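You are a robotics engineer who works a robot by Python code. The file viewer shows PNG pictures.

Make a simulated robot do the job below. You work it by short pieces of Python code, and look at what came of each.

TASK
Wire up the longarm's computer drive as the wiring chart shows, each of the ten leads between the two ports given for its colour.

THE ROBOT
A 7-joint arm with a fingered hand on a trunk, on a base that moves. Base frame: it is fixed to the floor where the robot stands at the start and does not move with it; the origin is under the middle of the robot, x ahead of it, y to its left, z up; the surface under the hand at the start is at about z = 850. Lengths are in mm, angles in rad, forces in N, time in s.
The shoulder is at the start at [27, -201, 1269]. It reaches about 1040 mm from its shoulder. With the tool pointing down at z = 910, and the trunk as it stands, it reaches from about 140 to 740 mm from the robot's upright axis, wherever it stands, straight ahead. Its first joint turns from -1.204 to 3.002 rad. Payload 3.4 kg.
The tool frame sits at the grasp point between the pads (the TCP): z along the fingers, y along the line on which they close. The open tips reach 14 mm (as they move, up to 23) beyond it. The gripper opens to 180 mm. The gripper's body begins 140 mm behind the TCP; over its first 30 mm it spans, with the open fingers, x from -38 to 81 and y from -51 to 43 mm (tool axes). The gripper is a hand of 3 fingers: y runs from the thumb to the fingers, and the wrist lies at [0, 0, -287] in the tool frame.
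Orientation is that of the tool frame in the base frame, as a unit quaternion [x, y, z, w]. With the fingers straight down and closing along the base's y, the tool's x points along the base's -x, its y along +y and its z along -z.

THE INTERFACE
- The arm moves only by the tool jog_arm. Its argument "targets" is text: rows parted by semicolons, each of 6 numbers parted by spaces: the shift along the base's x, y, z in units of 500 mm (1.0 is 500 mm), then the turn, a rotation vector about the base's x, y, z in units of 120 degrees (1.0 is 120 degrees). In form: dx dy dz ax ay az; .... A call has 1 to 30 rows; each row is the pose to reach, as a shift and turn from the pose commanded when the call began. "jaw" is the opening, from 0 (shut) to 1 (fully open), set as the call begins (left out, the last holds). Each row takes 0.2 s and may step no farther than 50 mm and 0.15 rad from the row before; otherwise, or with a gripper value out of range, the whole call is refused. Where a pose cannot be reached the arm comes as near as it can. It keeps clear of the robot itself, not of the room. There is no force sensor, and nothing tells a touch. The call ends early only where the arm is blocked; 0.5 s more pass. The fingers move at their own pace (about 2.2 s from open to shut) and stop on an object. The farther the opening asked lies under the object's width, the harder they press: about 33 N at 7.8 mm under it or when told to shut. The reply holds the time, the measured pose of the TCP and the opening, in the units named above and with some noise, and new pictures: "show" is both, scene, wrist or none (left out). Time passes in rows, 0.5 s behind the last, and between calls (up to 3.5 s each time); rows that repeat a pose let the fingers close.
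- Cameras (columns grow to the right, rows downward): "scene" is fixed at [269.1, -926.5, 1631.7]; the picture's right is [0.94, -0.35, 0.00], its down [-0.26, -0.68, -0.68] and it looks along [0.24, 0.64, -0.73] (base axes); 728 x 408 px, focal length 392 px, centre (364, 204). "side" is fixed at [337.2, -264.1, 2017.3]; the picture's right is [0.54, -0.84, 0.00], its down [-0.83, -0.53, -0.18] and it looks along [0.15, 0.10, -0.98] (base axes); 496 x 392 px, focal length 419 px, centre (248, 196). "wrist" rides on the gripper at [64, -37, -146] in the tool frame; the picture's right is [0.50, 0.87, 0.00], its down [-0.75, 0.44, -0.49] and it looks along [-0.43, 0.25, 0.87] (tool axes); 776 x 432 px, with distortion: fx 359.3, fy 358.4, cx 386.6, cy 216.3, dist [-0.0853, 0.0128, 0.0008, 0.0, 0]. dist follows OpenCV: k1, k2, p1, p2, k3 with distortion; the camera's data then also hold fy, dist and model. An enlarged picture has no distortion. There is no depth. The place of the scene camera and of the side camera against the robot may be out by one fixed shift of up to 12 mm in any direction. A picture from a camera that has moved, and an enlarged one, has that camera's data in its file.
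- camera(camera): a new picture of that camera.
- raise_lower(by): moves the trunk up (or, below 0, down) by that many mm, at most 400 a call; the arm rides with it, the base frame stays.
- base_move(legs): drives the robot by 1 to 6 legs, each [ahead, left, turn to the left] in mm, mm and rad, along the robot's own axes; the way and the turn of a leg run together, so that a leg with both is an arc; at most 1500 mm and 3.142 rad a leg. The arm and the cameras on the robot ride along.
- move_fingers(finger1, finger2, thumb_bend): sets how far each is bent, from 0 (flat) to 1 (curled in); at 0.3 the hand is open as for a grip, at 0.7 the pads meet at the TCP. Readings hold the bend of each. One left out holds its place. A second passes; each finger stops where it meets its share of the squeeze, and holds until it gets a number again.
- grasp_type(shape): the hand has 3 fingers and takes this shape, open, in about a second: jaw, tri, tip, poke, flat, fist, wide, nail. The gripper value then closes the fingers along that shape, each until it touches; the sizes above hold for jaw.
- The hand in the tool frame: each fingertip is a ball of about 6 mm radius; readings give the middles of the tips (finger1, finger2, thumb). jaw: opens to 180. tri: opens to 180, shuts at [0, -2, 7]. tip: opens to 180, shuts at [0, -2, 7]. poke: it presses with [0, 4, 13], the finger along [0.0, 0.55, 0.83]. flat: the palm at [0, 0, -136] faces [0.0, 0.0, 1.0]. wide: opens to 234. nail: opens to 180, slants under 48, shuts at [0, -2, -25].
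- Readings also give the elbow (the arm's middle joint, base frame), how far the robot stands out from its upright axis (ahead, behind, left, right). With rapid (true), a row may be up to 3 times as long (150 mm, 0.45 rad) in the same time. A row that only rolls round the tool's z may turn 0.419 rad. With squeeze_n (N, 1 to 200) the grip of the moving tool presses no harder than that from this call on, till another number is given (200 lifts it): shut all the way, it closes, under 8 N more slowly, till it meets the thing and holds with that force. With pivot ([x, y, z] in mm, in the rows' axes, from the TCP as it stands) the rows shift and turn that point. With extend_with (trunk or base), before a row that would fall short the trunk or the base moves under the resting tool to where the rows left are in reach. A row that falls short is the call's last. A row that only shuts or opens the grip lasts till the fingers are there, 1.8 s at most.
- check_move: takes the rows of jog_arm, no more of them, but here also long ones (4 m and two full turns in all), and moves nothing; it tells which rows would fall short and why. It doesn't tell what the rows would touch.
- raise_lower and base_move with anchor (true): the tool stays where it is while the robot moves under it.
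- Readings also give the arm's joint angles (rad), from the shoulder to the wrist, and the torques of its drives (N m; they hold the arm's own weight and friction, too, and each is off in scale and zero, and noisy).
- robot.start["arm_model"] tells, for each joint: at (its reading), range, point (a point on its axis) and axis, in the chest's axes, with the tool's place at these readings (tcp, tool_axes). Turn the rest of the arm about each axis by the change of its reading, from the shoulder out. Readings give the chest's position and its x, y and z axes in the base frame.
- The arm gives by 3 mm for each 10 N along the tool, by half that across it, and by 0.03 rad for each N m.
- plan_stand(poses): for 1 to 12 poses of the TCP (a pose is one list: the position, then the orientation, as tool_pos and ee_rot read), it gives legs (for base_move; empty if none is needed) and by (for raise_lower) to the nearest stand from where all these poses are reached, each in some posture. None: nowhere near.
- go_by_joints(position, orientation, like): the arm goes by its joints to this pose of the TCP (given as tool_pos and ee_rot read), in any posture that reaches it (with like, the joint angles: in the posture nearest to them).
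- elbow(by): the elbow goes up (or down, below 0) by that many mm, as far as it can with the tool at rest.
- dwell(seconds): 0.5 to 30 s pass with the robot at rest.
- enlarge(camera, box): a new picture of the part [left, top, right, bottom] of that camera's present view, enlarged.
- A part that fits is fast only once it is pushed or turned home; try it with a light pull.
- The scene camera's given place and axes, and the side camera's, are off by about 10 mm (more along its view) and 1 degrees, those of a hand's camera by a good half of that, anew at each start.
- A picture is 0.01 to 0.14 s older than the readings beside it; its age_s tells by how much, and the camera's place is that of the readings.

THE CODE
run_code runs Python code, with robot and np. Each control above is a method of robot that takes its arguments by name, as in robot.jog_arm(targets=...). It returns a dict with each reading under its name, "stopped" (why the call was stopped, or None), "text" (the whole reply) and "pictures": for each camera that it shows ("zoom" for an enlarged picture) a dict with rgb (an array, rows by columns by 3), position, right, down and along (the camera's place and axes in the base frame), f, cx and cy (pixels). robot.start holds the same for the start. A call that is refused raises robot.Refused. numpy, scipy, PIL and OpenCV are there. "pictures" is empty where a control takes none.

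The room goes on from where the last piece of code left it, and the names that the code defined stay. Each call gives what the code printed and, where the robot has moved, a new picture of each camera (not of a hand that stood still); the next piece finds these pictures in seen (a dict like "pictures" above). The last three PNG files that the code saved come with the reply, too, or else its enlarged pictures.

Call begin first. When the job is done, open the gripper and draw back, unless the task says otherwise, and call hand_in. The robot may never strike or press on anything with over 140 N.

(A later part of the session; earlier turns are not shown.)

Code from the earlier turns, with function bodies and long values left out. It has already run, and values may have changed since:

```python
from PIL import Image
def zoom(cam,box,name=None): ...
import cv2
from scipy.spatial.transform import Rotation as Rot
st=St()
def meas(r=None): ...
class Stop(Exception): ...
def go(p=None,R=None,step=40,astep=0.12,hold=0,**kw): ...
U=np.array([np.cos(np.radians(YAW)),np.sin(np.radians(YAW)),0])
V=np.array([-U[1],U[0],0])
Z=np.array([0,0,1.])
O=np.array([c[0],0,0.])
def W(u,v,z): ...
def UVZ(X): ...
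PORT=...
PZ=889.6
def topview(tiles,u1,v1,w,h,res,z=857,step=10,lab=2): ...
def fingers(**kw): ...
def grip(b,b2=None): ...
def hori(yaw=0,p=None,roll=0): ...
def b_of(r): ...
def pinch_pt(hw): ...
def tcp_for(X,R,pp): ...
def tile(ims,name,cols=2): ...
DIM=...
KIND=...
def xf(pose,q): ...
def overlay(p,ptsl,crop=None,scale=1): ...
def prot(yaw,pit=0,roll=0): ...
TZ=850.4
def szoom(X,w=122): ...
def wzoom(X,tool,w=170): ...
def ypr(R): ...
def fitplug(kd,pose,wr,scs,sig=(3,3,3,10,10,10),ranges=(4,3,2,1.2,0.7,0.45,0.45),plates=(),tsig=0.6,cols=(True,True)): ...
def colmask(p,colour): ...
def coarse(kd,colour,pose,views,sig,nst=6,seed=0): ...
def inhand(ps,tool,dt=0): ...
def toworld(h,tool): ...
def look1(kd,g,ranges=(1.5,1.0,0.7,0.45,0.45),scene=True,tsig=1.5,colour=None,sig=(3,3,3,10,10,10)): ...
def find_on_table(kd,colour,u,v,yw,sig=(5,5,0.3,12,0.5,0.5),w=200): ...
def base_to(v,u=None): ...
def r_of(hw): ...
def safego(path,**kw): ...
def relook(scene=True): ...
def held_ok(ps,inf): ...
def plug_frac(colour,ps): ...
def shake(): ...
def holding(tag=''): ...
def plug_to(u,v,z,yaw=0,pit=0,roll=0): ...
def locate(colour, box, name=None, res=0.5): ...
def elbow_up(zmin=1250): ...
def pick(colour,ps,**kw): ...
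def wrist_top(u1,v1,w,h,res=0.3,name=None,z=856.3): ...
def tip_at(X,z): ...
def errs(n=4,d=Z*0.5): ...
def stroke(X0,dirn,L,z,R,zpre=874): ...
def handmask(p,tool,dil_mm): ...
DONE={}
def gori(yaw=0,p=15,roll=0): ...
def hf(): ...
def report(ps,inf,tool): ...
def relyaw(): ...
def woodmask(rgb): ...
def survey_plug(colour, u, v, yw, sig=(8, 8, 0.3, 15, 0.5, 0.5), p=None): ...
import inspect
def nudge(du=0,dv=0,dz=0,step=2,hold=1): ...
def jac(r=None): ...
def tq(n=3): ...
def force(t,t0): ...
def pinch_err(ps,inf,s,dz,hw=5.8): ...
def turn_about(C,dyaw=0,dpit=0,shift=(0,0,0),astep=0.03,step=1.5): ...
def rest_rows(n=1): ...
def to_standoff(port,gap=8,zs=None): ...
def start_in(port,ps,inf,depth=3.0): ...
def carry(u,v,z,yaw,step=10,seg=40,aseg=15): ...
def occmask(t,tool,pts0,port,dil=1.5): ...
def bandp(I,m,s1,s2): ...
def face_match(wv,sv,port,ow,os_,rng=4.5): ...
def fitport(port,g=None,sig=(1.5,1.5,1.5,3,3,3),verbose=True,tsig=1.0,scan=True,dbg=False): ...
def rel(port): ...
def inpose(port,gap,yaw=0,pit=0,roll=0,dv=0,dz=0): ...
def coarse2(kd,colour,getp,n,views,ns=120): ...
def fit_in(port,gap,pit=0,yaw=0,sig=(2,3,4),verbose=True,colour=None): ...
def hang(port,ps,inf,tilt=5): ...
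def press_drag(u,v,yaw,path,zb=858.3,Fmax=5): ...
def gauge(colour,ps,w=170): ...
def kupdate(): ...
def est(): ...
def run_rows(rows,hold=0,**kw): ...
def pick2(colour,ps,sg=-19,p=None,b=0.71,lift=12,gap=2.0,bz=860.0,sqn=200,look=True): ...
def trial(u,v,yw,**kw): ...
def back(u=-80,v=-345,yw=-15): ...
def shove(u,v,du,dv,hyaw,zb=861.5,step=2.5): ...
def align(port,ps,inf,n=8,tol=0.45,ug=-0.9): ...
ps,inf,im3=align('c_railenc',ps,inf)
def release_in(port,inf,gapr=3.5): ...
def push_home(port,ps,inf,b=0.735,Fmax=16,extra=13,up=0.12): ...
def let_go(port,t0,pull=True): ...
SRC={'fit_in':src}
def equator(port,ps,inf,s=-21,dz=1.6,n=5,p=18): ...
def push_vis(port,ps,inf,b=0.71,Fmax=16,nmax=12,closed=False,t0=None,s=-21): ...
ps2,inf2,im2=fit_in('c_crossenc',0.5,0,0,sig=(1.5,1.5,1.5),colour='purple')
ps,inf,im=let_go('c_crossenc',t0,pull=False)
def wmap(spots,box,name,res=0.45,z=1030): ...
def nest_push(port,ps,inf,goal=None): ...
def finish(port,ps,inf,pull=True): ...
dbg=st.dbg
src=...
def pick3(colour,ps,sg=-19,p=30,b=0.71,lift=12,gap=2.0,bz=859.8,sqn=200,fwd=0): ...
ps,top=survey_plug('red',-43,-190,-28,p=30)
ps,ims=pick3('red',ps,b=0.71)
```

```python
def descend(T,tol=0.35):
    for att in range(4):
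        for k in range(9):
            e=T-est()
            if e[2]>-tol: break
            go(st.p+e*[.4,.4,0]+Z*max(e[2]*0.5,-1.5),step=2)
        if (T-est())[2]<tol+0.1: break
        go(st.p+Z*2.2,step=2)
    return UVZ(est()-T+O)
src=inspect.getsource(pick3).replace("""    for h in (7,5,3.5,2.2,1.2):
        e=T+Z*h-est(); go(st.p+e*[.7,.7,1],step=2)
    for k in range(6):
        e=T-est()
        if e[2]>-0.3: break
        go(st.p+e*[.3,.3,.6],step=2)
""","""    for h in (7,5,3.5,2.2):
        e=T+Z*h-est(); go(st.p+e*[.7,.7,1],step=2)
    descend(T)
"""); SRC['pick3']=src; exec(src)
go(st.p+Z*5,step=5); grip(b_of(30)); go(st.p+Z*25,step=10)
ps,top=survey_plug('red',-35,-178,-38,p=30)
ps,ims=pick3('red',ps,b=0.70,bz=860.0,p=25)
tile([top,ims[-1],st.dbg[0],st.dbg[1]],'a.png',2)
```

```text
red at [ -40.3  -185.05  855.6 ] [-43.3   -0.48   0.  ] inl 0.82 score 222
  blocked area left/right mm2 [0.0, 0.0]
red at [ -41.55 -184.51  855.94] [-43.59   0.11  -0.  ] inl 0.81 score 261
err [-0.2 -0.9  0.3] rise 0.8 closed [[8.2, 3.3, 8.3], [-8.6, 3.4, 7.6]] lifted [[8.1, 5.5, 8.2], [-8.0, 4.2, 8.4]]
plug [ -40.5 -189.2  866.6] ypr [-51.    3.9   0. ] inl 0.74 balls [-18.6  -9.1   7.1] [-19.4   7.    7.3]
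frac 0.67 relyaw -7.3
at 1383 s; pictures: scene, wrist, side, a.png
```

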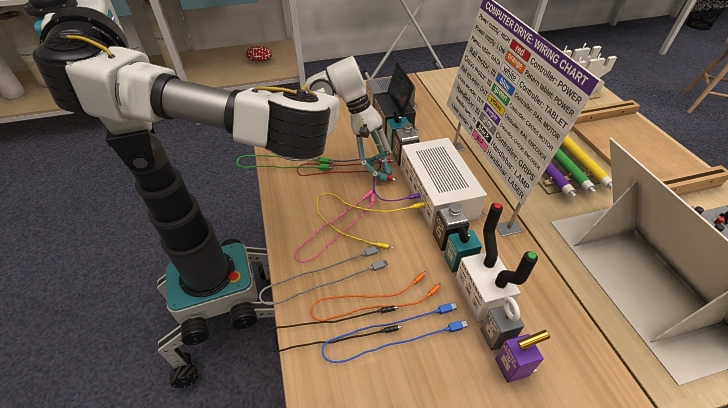

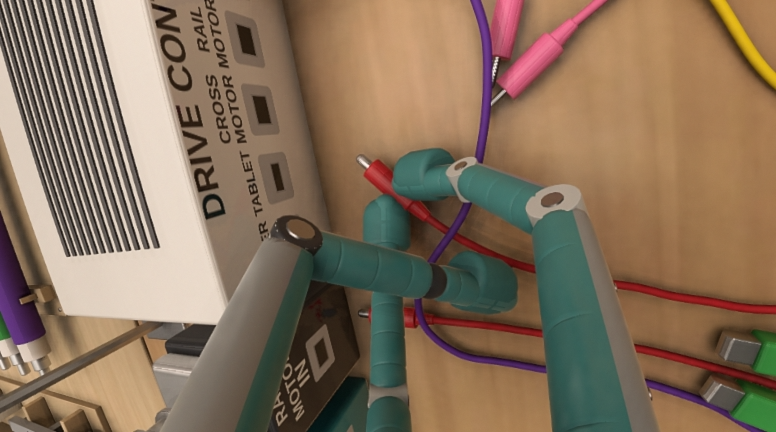

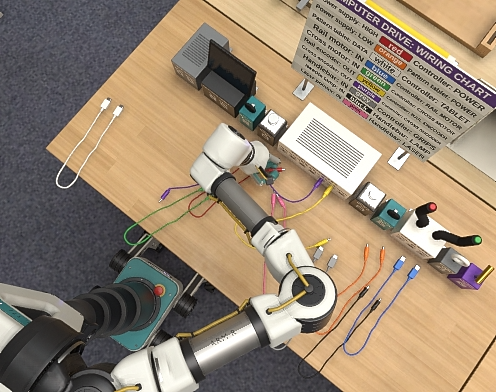

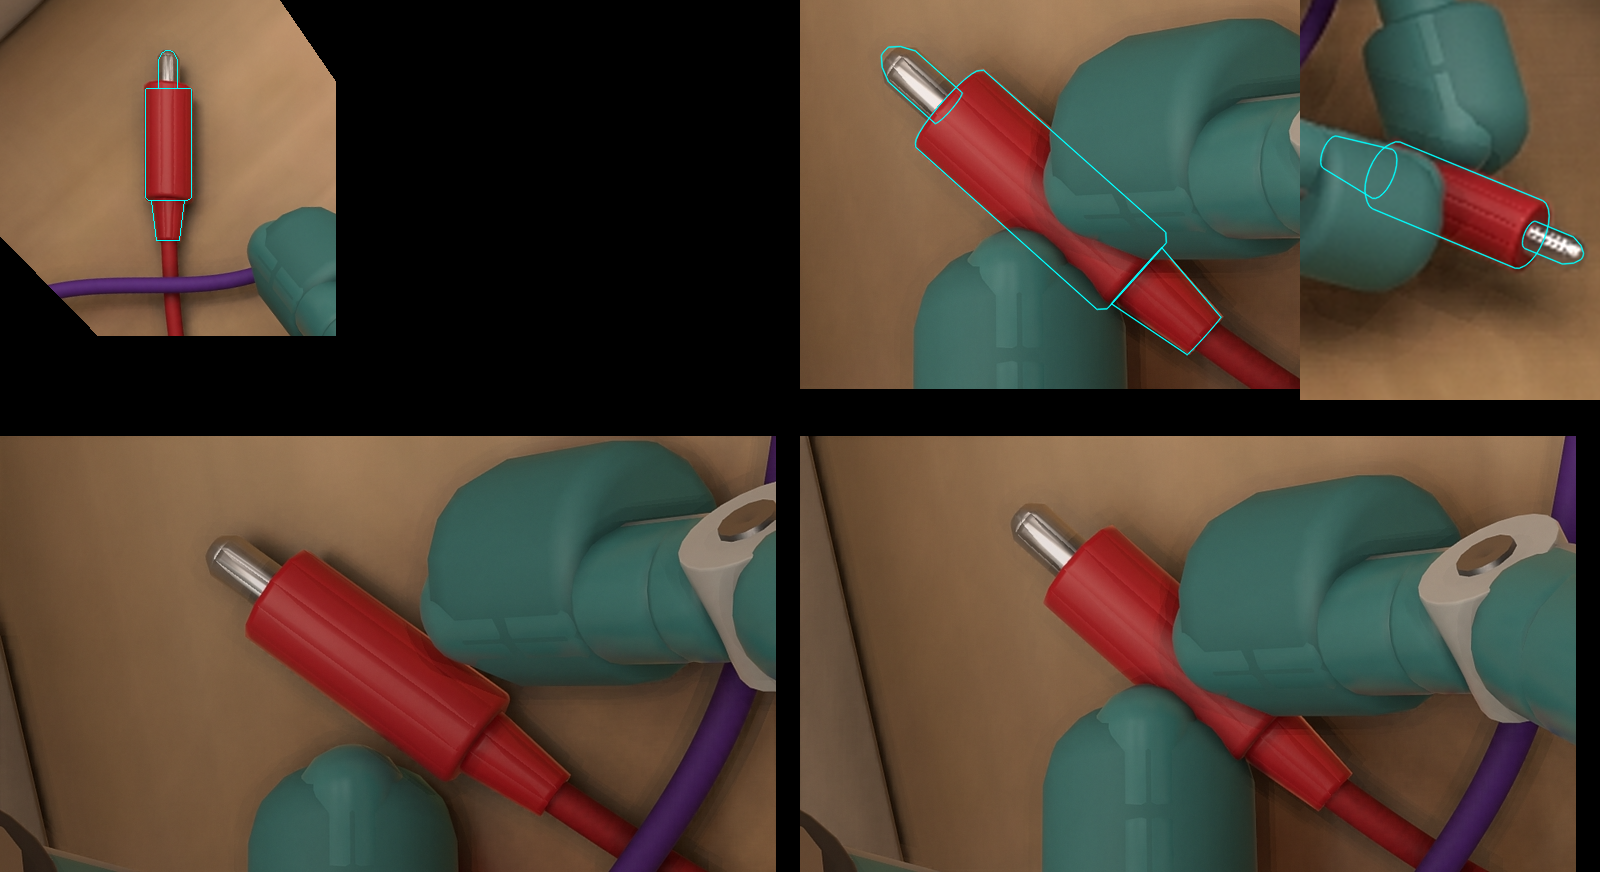

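```python
src=inspect.getsource(colmask).replace("'red':((h>174)|(h<3))&(s>165)","'red':((h>175)|(h<4))&(s>125)"); SRC['colmask']=src; exec(src)
holding(); v0=PORT['c_power']
carry(-40,-180,885,-30); carry(-26,v0-4,PZ+15,0); carry(-22,v0,PZ+2,0)
ps,im=relook(); print(relyaw())
ps,inf,im2=to_standoff('c_power',gap=9)
ps,inf,im3=align('c_power',ps,inf)
tile([im2]+im3[-1:],'a.png',1)
```

```text
GRIP? carry 0.0 [[8.8, 2.2, 8.1], [-6.9, 3.0, 8.3]]
Traceback (most recent call last):
  File "code132", line 3, in <module>
    carry(-40,-180,885,-30); carry(-26,v0-4,PZ+15,0); carry(-22,v0,PZ+2,0)
                             ~~~~~^^^^^^^^^^^^^^^^^^
  File "code97", line 6, in carry
    q=a+(b-a)*k/n; p,R=plug_to(*q,y0+(yaw-y0)*k/n); go(p,R,step=step,astep=0.06); holding('carry')
                                                                                  ~~~~~~~^^^^^^^^^
  File "code52", line 4, in holding
    if fr<0.7 or gap<12: print('GRIP?',tag,fr,f[:2]); raise Stop('grip')
                                                      ^^^^^^^^^^^^^^^^^^
Stop: grip
at 1389 s; pictures: scene, wrist, side, 2390_zoom.png, 2392_zoom.png, 2394_zoom.png
```

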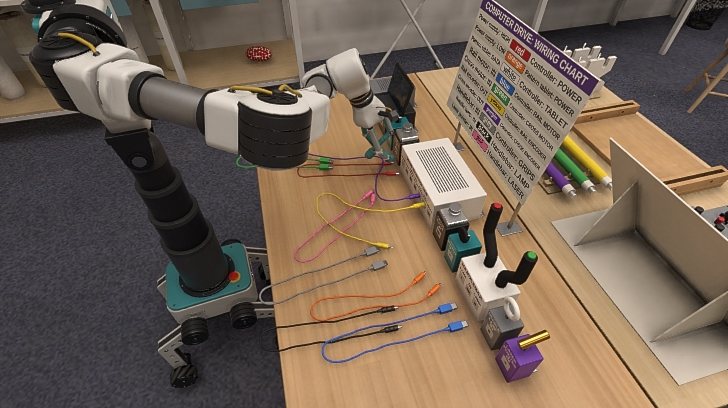

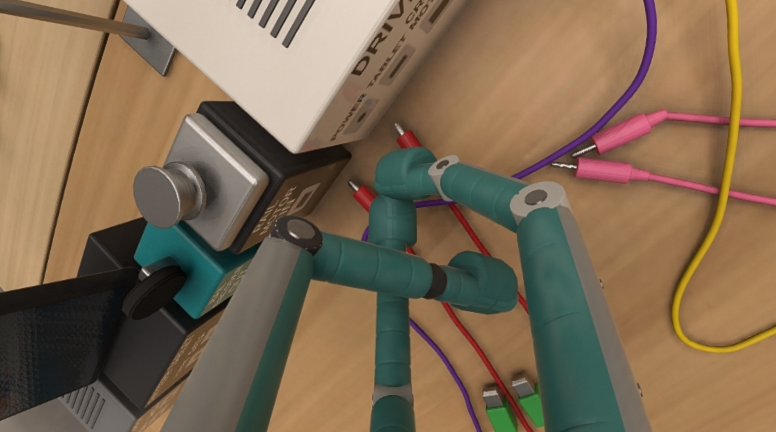

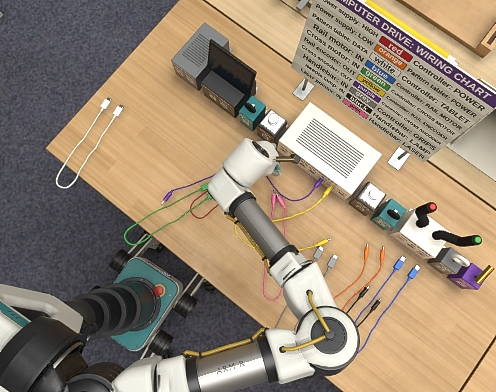

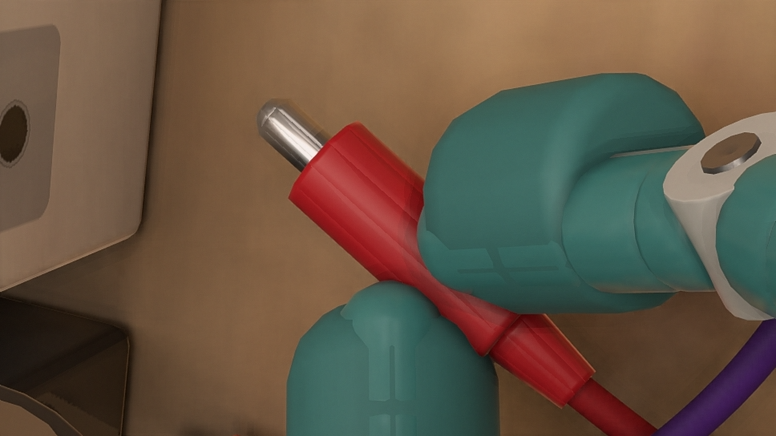

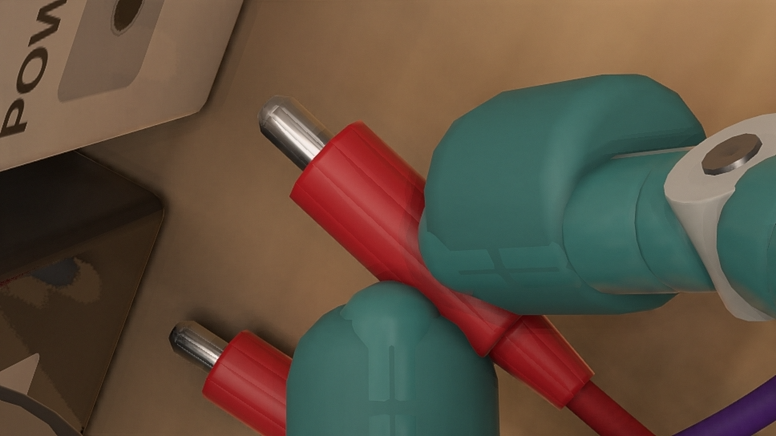

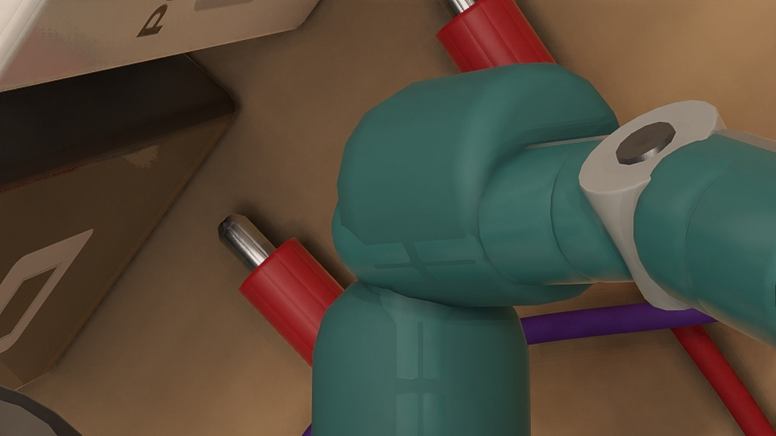

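```python
grip(b_of(40)); go(st.p+Z*50-U*20,step=12); a=szoom(W(-70,-170,870),160)
go(st.p,hori(0,15)); base_to(-200); st.kb=None
ps,top=survey_plug('yellow',-121,-407,-30)
c=UVZ(xf(ps,[-8,-17.5,0])); dd=UVZ(ps[1].apply([0,1,0])+O); print(c,dd)
im2=shove(c[0],c[1],dd[0]*46,dd[1]*46,ypr(ps[1])[0]+70)
ps,top2=survey_plug('yellow',-103,-372,-8,sig=(10,10,.3,15,.5,.5))
tile([a,top,im2,top2],'a.png',2)
```

```text
base None [-17.3, -134.3, 0.001] (array([-685.11, -203.34]), 0.001) tool [ -66.   -321.64  977.6 ]
yellow at [-122.04 -408.48  855.3 ] [-28.49  -0.39   0.  ] inl 0.45 score 389
  blocked area left/right mm2 [0.0, 108.9375]
[-137.42 -420.04  855.36] [0.48 0.88 0.  ]
yellow at [-102.6  -369.38  855.67] [-11.5  -0.1  -0. ] inl 0.68 score 406
  blocked area left/right mm2 [0.0, 0.0]
at 1418 s; pictures: scene, wrist, side, a.png
```

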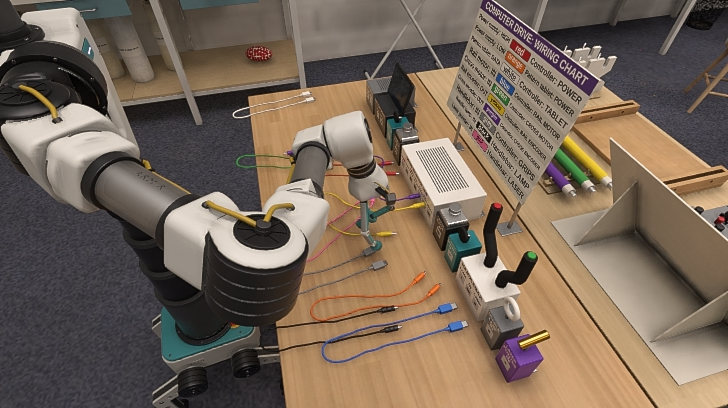

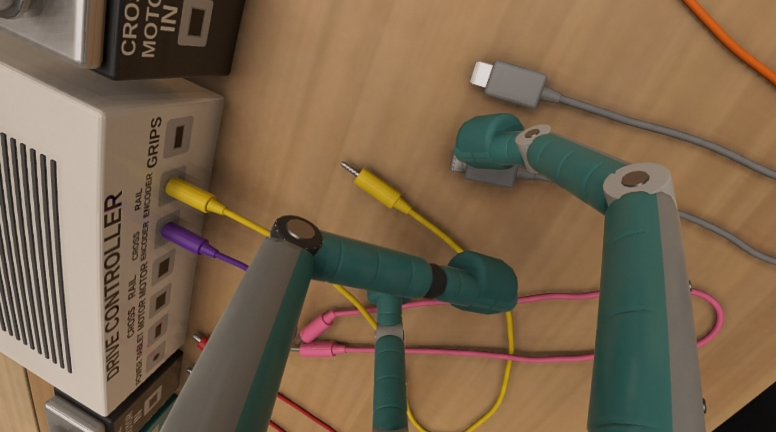

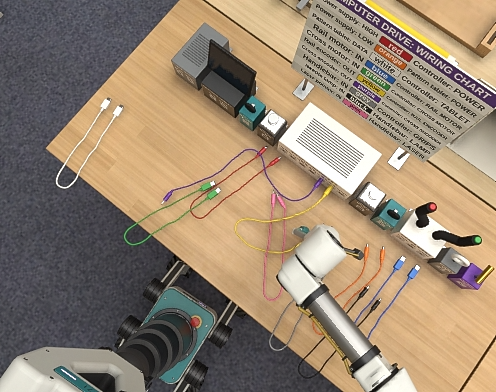

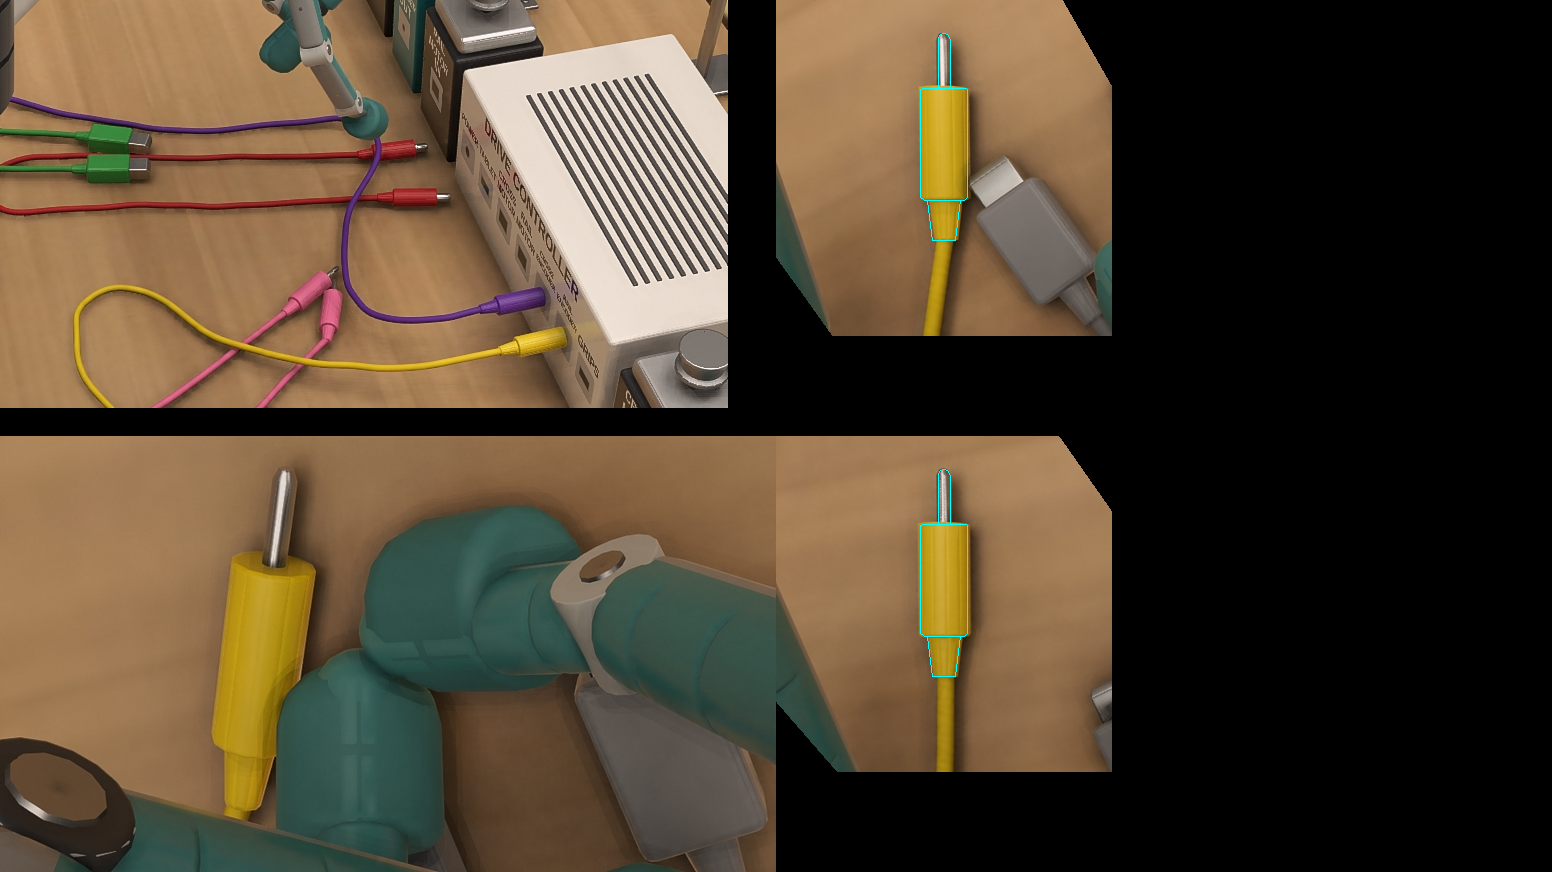

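```python
def putdown(lift=12):
    go(st.p-Z*(lift-1.5),step=3); grip(b_of(24)); st.last=robot.dwell(seconds=0.5); go(st.p+Z*24,step=10)
def series(colour,ps,kws):
    out=[]
    for kw in kws:
        print('---',kw); a=UVZ(ps[0]); yw=ypr(ps[1])[0]
        ps,im=find_on_table(KIND[colour],colour,a[0],a[1],yw,(7,7,.3,12,.5,.5),w=260)
        ps1,ims=pick3(colour,ps,**kw); out.append(st.dbg[1]['rgb'])
        if ps1 is None: grip(b_of(30)); go(st.p+Z*20,step=10); return None,out
        ps=ps1; putdown()
    return ps,out
ps,out=series('yellow',ps,[dict(p=0,b=0.71,bz=860.0),dict(p=0,b=0.70,bz=859.7)])
tile(out,'a.png',2)
```

```text
--- {'p': 0, 'b': 0.71, 'bz': 860.0}
yellow at [-102.61 -369.45  855.75] [-11.68   0.04   0.  ] inl 0.73 score 414
yellow at [-102.46 -371.24  855.39] [-10.67   0.57  -0.  ] inl 0.74 score 378
err [ 0.1 -0.  -0.1] rise 0.8 closed [[9.6, 2.8, 7.9], [-6.9, 2.4, 7.4]] lifted [[9.6, 2.8, 7.9], [-6.9, 2.9, 8.0]]
plug [ -98.5 -371.3  864.1] ypr [-8.8 -3.2  0. ] inl 0.67 balls [-18.8  -9.9   7.1] [-18.4   6.5   7.2]
frac 0.86 relyaw 1.9
--- {'p': 0, 'b': 0.7, 'bz': 859.7}
yellow at [-100.58 -371.82  855.6 ] [-10.77   0.3    0.  ] inl 0.59 score 403
yellow at [-100.32 -371.08  855.75] [-9.82  0.4   0.  ] inl 0.76 score 388
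err [-1.3  0.5 -0. ] rise 0.7 closed [[8.7, 1.7, 9.1], [-9.3, 2.6, 8.9]] lifted [[7.7, 4.0, 8.9], [-8.5, 2.8, 8.5]]
plug [ -98.  -369.5  863.7] ypr [-8.1 -3.3  0. ] inl 0.55 balls [-21.8  -8.2   4. ] [-20.1   7.9   4.6]
frac 0.92 relyaw 2.0
at 1448 s; pictures: scene, wrist, side, a.png
```

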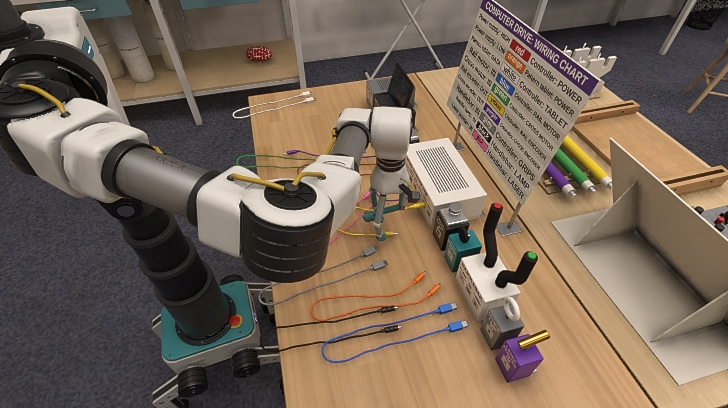

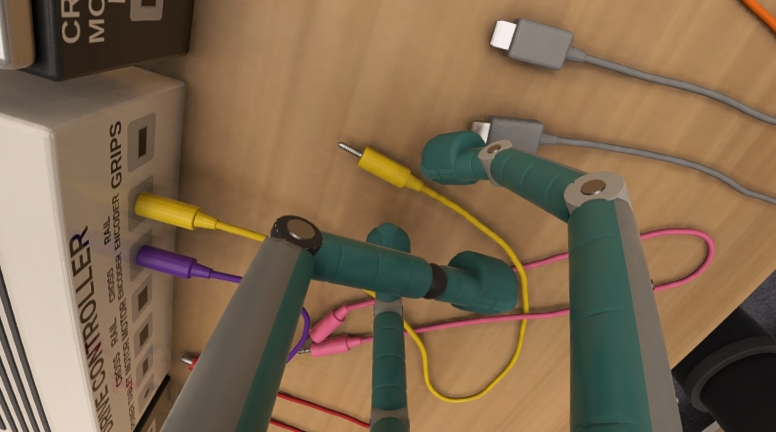

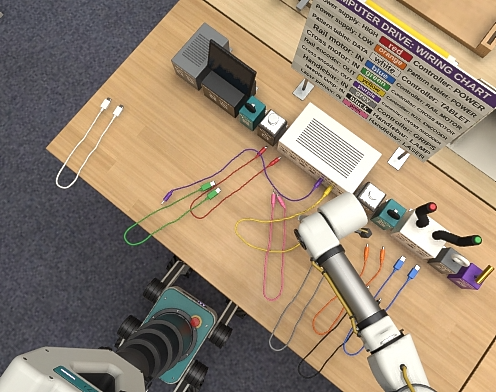

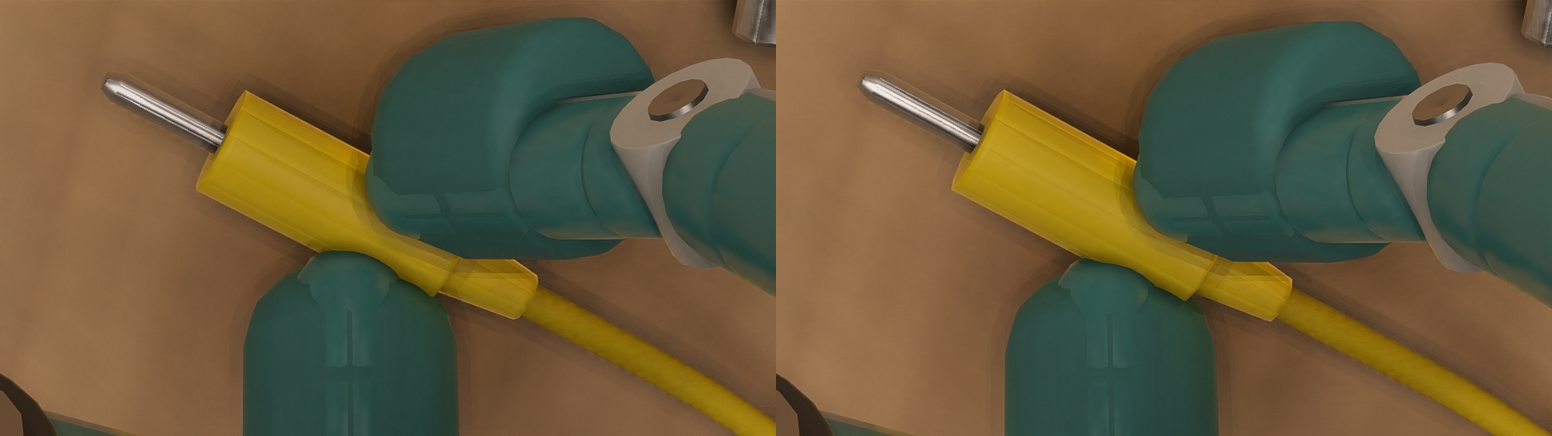

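```python
a=UVZ(ps[0]); ps,im=find_on_table('jack','yellow',a[0],a[1],-9,(7,7,.3,12,.5,.5),w=260)
ps,ims=pick3('yellow',ps,p=28,b=0.708,bz=860.1); holding()
v0=PORT['railenc']
carry(-105,-350,925,10); carry(-115,-270,945,40); ps,im1=relook(False); print(relyaw())
carry(-110,-60,945,45); ps,im2=relook(False); print(relyaw())
carry(-70,v0+10,925,20); carry(-34,v0,PZ+18,0); carry(-27,v0,PZ+2,0)
ps,im=relook(); print(relyaw())
ps,inf,im3=to_standoff('railenc',gap=9)
tile([im,im3],'a.png',1)
```

```text
yellow at [ -98.98 -372.16  855.49] [-11.1   -0.06  -0.01] inl 0.61 score 406
yellow at [ -98.79 -370.85  854.9 ] [-10.32  -0.65  -0.  ] inl 0.73 score 396
err [-0.4 -0.9  0.1] rise 0.2 closed [[8.3, 4.0, 7.7], [-8.0, 2.7, 6.7]] lifted [[8.3, 6.9, 9.2], [-7.7, 6.9, 8.9]]
plug [ -97.2 -370.6  860.9] ypr [-7.5 -2.4 -0. ] inl 0.67 balls [-20.4  -8.9   7.5] [-19.8   7.1   7.9]
frac 0.85 relyaw 3.0
GRIP? carry 0.0 [[4.5, 1.6, 5.8], [-3.3, -1.1, 4.6]]
Traceback (most recent call last):
  File "code135", line 4, in <module>
    carry(-105,-350,925,10); carry(-115,-270,945,40); ps,im1=relook(False); print(relyaw())
                             ~~~~~^^^^^^^^^^^^^^^^^^
  File "code97", line 6, in carry
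    q=a+(b-a)*k/n; p,R=plug_to(*q,y0+(yaw-y0)*k/n); go(p,R,step=step,astep=0.06); holding('carry')
                                                                                  ~~~~~~~^^^^^^^^^
  File "code52", line 4, in holding
    if fr<0.7 or gap<12: print('GRIP?',tag,fr,f[:2]); raise Stop('grip')
                                                      ^^^^^^^^^^^^^^^^^^
Stop: grip
at 1465 s; pictures: scene, wrist, side, 2505_zoom.png, 2507_zoom.png, 2509_zoom.png
```

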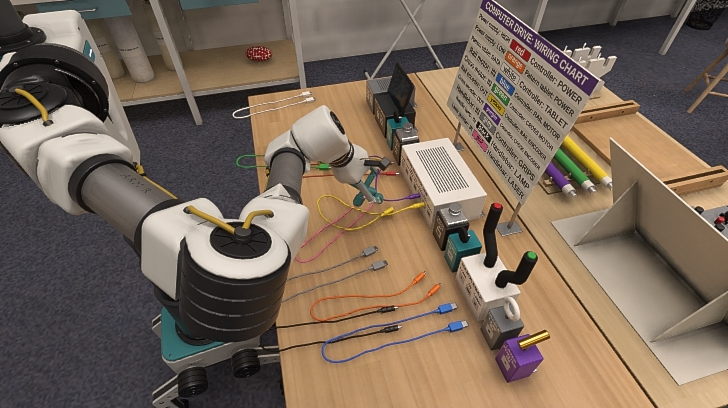

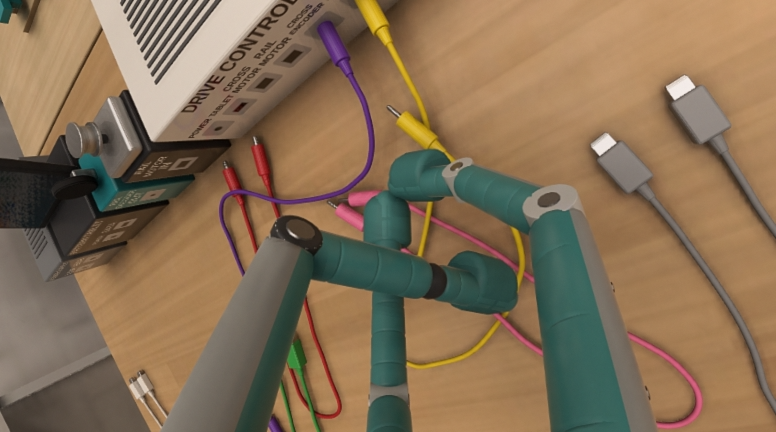

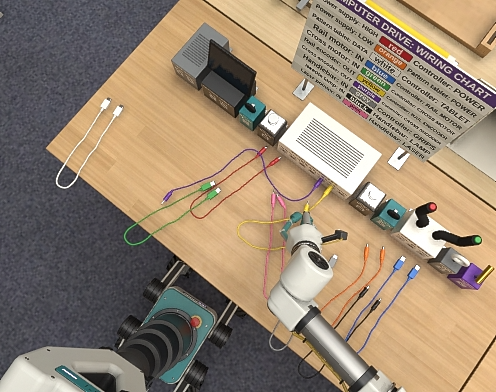

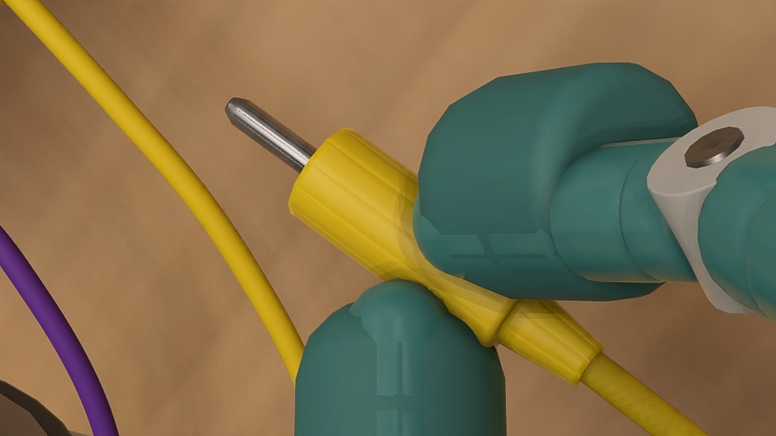

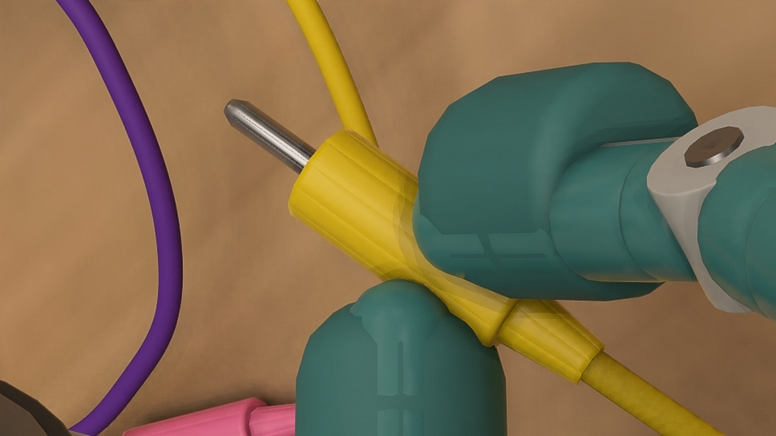

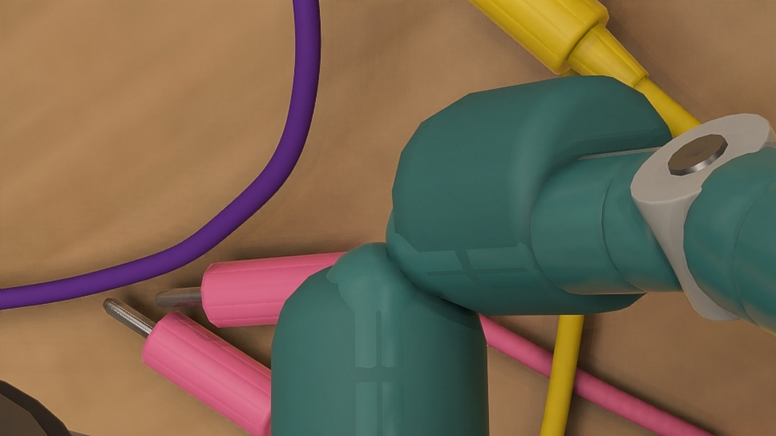

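```python
def overview(u,v,box,name='b.png',res=0.4,z=1000,yaw=0):
    grip(b_of(42)); go(st.p*[1,1,0]+Z*max(st.p[2],z-30),step=25); safego([(W(u,v,z),hori(yaw,15))]); fingers(finger1=0.3,finger2=0.3)
    tool=meas(); t=wzoom(W(u,v,853),tool,776); u1,u0,v1,v0=box
    Image.fromarray(topview([t],u1,v1,v1-v0,u1-u0,res,855,step=20,lab=2)).save(name)
overview(-160,-300,(0,-280,-160,-480))
```

```text
at 1470 s; pictures: scene, wrist, side, b.png
```

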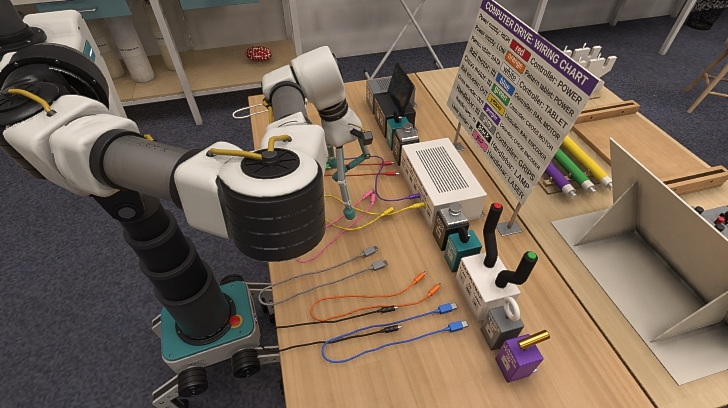

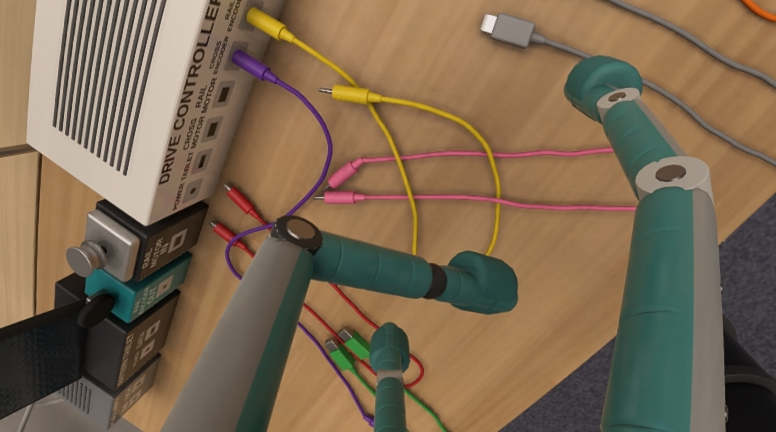

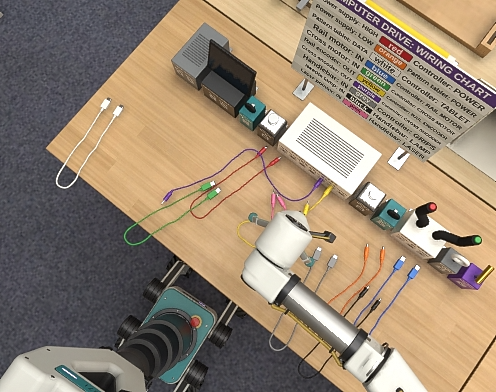

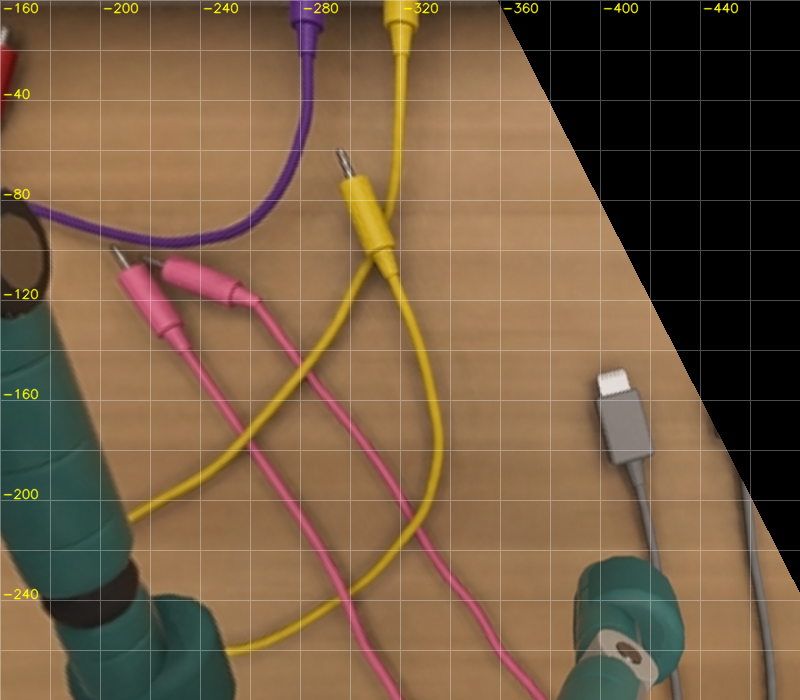

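```python
def press_drag(u,v,yaw,path,Fz=2.0):
    R=hori(yaw,12); pp=np.array([0,3,7.0]); grip(0.70)
    tp=lambda a,b,z: tcp_for(W(a,b,z),R,pp); zt=max(st.p[2],925); t=tp(u,v,900)
    safego([(st.p*[1,1,0]+Z*zt,st.R),(t*[1,1,0]+Z*zt,R),(t,R)])
    for z in (885,875,869,865,863): go(st.p+tp(u,v,z)-est(),step=4)
    t0=tq(3); im=wzoom(W(u,v,853),meas())
    for k in range(6):
        go(st.p-Z*(2.5 if k==0 else 1.2),step=2); F=force(tq(2),t0)
        if F[2]<-Fz: break
    print('pressed: ball z %.1f'%(est()+R.apply(pp))[2],F.round(1)); p0=st.p.copy()
    for a,b in path: go(p0+U*(a-u)+V*(b-v),step=4); print('  ',force(tq(1),t0).round(1),st.last['fingertips'][:2])
    go(st.p+Z*32,step=8); return im
im=press_drag(-150,-332.5,12,[(-190,-347),(-205,-385)])
overview(-170,-330,(-40,-280,-200,-480))
```

```text
pressed: ball z 858.8 [ 0.7 -0.5 -3.2]
   [-3.1 -0.8 -1.2] [[4.2, 5.0, 7.1], [-5.6, 2.3, 7.3]]
   [ 1.  -0.5 -6.1] [[6.9, -6.3, 9.5], [-5.6, 2.3, 7.3]]
at 1498 s; pictures: scene, wrist, side, b.png
```

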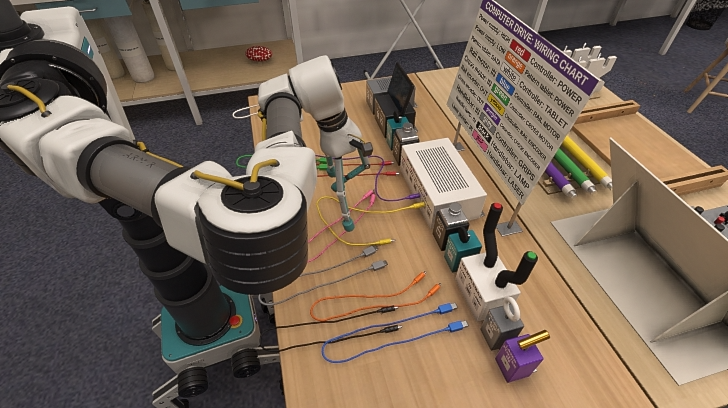

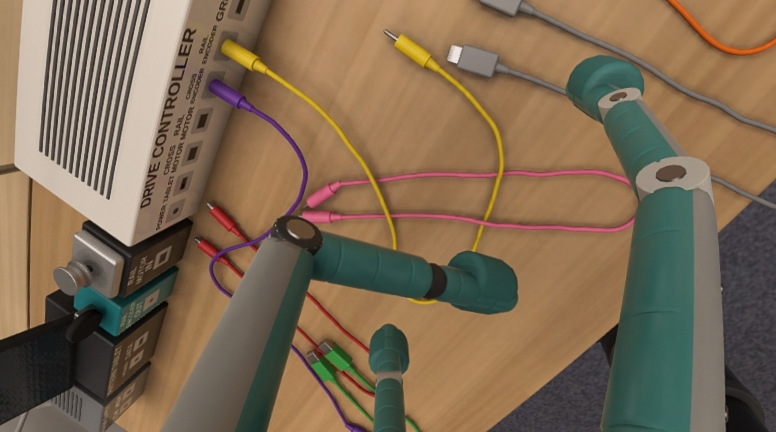

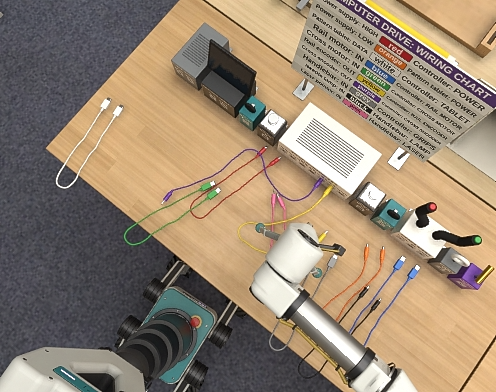

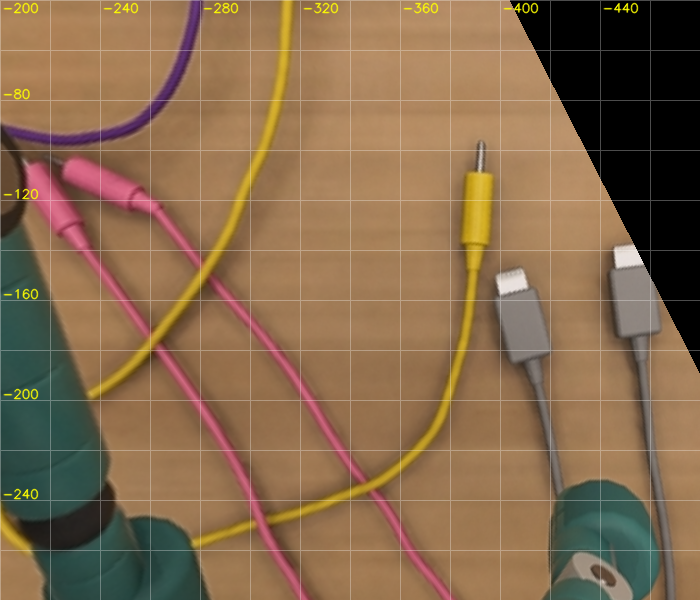

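```python
def chord(z=None):
    z=z or zoom('wrist',[310,140,480,235]); rgb=z['rgb'] if isinstance(z,dict) else z
    hsv=cv2.cvtColor(cv2.GaussianBlur(rgb,(0,0),1.0),cv2.COLOR_RGB2HSV); m=((hsv[...,0]>=65)&(hsv[...,0]<=98)&(hsv[...,1]>40)).astype(np.uint8)
    n,lab,stt,cen=cv2.connectedComponentsWithStats(cv2.morphologyEx(m,cv2.MORPH_OPEN,np.ones((7,7),np.uint8)))
    l1,l2=lab[130,480],lab[380,350]
    if l1==0 or l2==0 or l1==l2: return None
    N=np.array([0.52,-0.854]); y,x=np.nonzero(lab==l1); k=x<460; a=np.percentile(x[k]*N[0]+y[k]*N[1],0.2); y,x=np.nonzero(lab==l2); k=y<330; b=np.percentile(x[k]*N[0]+y[k]*N[1],99.8)
    return round((a-b)*0.1105,2)
def stress(h=70):
    p0,R0_=st.p.copy(),st.R; lv=0
    for dz,dy in ((25,0),(25,20),(25,-20),(h,0),(h,20),(h,-15),(0,0)):
        go(p0+Z*dz+V*dy*1.0,Rot.from_rotvec(Z*np.radians(dy))*R0_,step=10,astep=0.06); f=st.last['fingertips']
        if f[0][0]-f[1][0]<12.5: print('LOST at',dz,dy); return False
    print('survived',chord(),st.last['fingertips'][:2]); return True
def series(colour,ps,kws,home=None):
    out=[]
    for kw in kws:
        print('---',kw); a=UVZ(ps[0]); yw=ypr(ps[1])[0]
        ps,im=find_on_table(KIND[colour],colour,a[0],a[1],yw,(7,7,.3,12,.5,.5),w=260)
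        ps1,ims=pick3(colour,ps,**kw); out.append(st.dbg[1]['rgb']); print('chord',chord(st.dbg[1]))
        if ps1 is not None and home is not None:
            dl=(W(*home,0)-ps1[0])*[1,1,0]; go(st.p+dl,step=8); ps1=(ps1[0]+dl,ps1[1])
        if ps1 is None or not stress(): grip(b_of(30)); go(st.p+Z*20,step=10); return None,out
        ps=ps1; putdown()
    return ps,out
ps,top=survey_plug('yellow',-110,-391,-3,p=5)
ps,out=series('yellow',ps,[dict(p=0,b=0.695,bz=859.7),dict(p=0,b=0.71,bz=859.7)],home=(-95,-378))
tile(out,'a.png',2)
```

```text
yellow at [-111.38 -392.52  855.65] [-4.6   0.04  0.  ] inl 0.60 score 400
  blocked area left/right mm2 [0.0, 0.0]
--- {'p': 0, 'b': 0.695, 'bz': 859.7}
yellow at [-111.37 -392.52  855.71] [-4.64  0.22  0.  ] inl 0.64 score 399
yellow at [-111.04 -391.13  855.53] [-3.69  0.72  0.  ] inl 0.76 score 388
err [-0.3  0.1 -0.4] rise 0.0 closed [[9.6, 2.9, 7.5], [-8.4, 3.2, 8.0]] lifted [[9.6, 2.9, 7.5], [-8.4, 3.2, 8.0]]
plug [-108.3 -389.9  866. ] ypr [-5.   5.1 -0. ] inl 0.58 balls [-18.1 -10.7   5.6] [-18.7   7.3   5.3]
frac 0.90 relyaw -1.0
chord 7.08
survived 2.97 [[6.6, 3.9, 6.5], [-7.4, 4.8, 6.8]]
--- {'p': 0, 'b': 0.71, 'bz': 859.7}
yellow at [-125.41 -395.17  856.31] [10.65  0.13  0.02] inl 1.00 score -105
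yellow at [-125.28 -398.86  856.18] [-6.47  0.14  0.  ] inl 0.29 score -267
err [-0.5  0.8  0.3] rise 0.0 closed [[4.9, 2.2, 5.8], [-4.1, 2.0, 6.3]] lifted [[4.9, 2.2, 5.8], [-4.1, 2.0, 6.3]]
chord None
at 1547 s; pictures: scene, wrist, side, a.png
```

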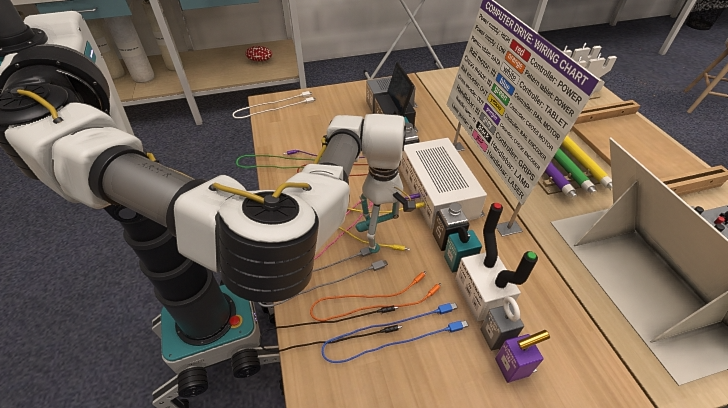

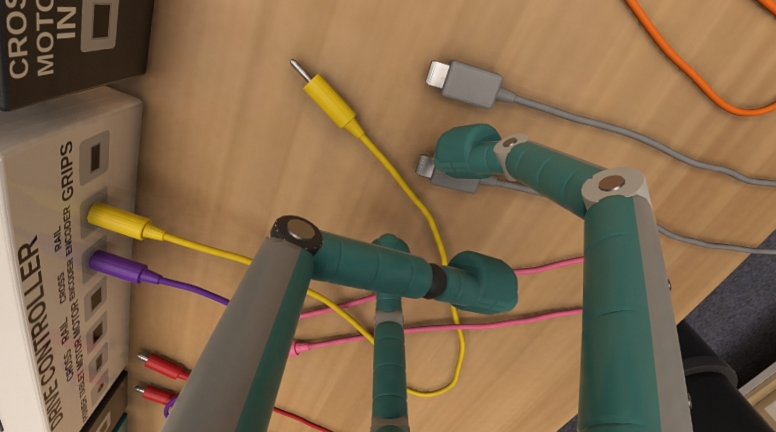

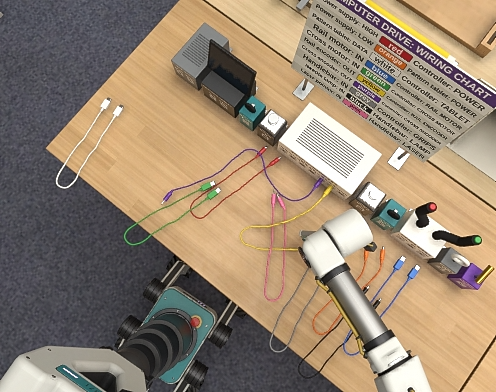

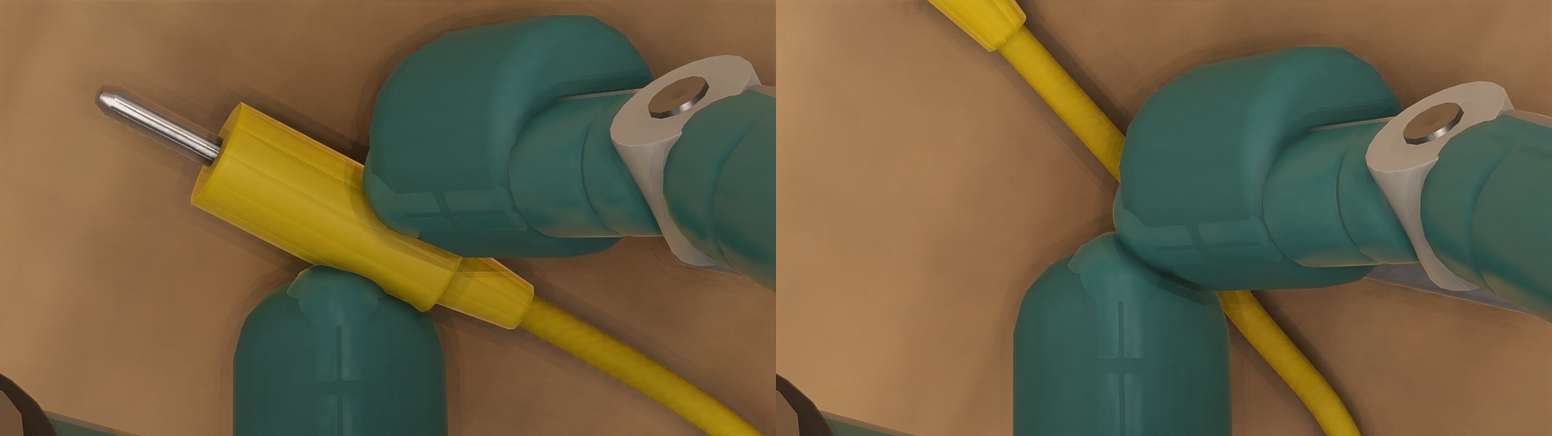

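```python
_fot=find_on_table if not hasattr(find_on_table,'wrapped') else find_on_table.wrapped
def find_on_table(kd,colour,u,v,yw,sig=(5,5,0.3,12,0.5,0.5),w=200):
    tool=meas(); g=(W(u,v,TZ+DIM[kd]['hh']+0.1),prot(yw)); wz_=wzoom(xf(g,[-12,0,0]),tool,w)
    g,sc=coarse(kd,colour,g,[wz_],sig)
    ps,inf=fitplug(kd,g,[wz_],[],sig=(3,3,0.5,8,1,1),ranges=(1.5,1,0.6,0.45),tsig=0.01)
    print(colour,'at',UVZ(ps[0]).round(1),'yaw %.1f inl %.2f score %.0f'%(ypr(ps[1])[0],inf['inl'],sc)); im=overlay(wz_,inf['pts'],(400,400))
    if sc<120: tile([im,wz_],'a.png',2); raise Stop('plug not found')
    return ps,im
find_on_table.wrapped=_fot
def stress(h=70):
    p0,R0_=st.p.copy(),st.R; t_=st.last['time']
    for dz,dy in ((12,0),(25,0),(25,20),(25,-20),(45,0),(h,0),(h,20),(h,-15),(30,0),(0,0)):
        go(p0+Z*dz+V*dy*1.0,Rot.from_rotvec(Z*np.radians(dy))*R0_,step=10,astep=0.06); fr=plug_frac(st.colour,toworld(st.H,meas()))
        print('   ',dz,dy,'t %.1f'%(st.last['time']-t_),'frac %.2f'%fr,'chord',chord())
        if fr<0.6: return False
    return True
go(st.p+Z*15,step=10)
ps,top=survey_plug('yellow',-83,-428,-25,p=5,sig=(12,12,.3,15,.5,.5))
ps,out=series('yellow',ps,[dict(p=0,b=0.70,bz=859.6),dict(p=0,b=0.71,bz=859.6)],home=(-95,-378))
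tile(out,'a.png',2)
```

```text
yellow at [ -84.4 -423.1  855.9] yaw -27.4 inl 0.64 score 392
  blocked area left/right mm2 [0.0, 0.0]
--- {'p': 0, 'b': 0.7, 'bz': 859.6}
yellow at [ -84.3 -423.1  855.7] yaw -27.2 inl 0.66 score 406
yellow at [ -84.1 -422.7  855.2] yaw -25.6 inl 0.48 score 365
err [-0.9 -0.   0.2] rise 0.7 closed [[8.9, 2.9, 9.4], [-7.2, 1.2, 7.5]] lifted [[8.9, 1.8, 9.4], [-7.4, 4.4, 6.5]]
plug [ -82.1 -423.1  860. ] ypr [-13.9 -19.2  -0.3] inl 0.40 balls [-23.   -6.8   3. ] [-23.2   9.7   6.1]
frac 0.79 relyaw 11.1
chord 2.77
    12 0 t 0.7 frac 0.00 chord None
at 1568 s; pictures: scene, wrist, side, a.png
```

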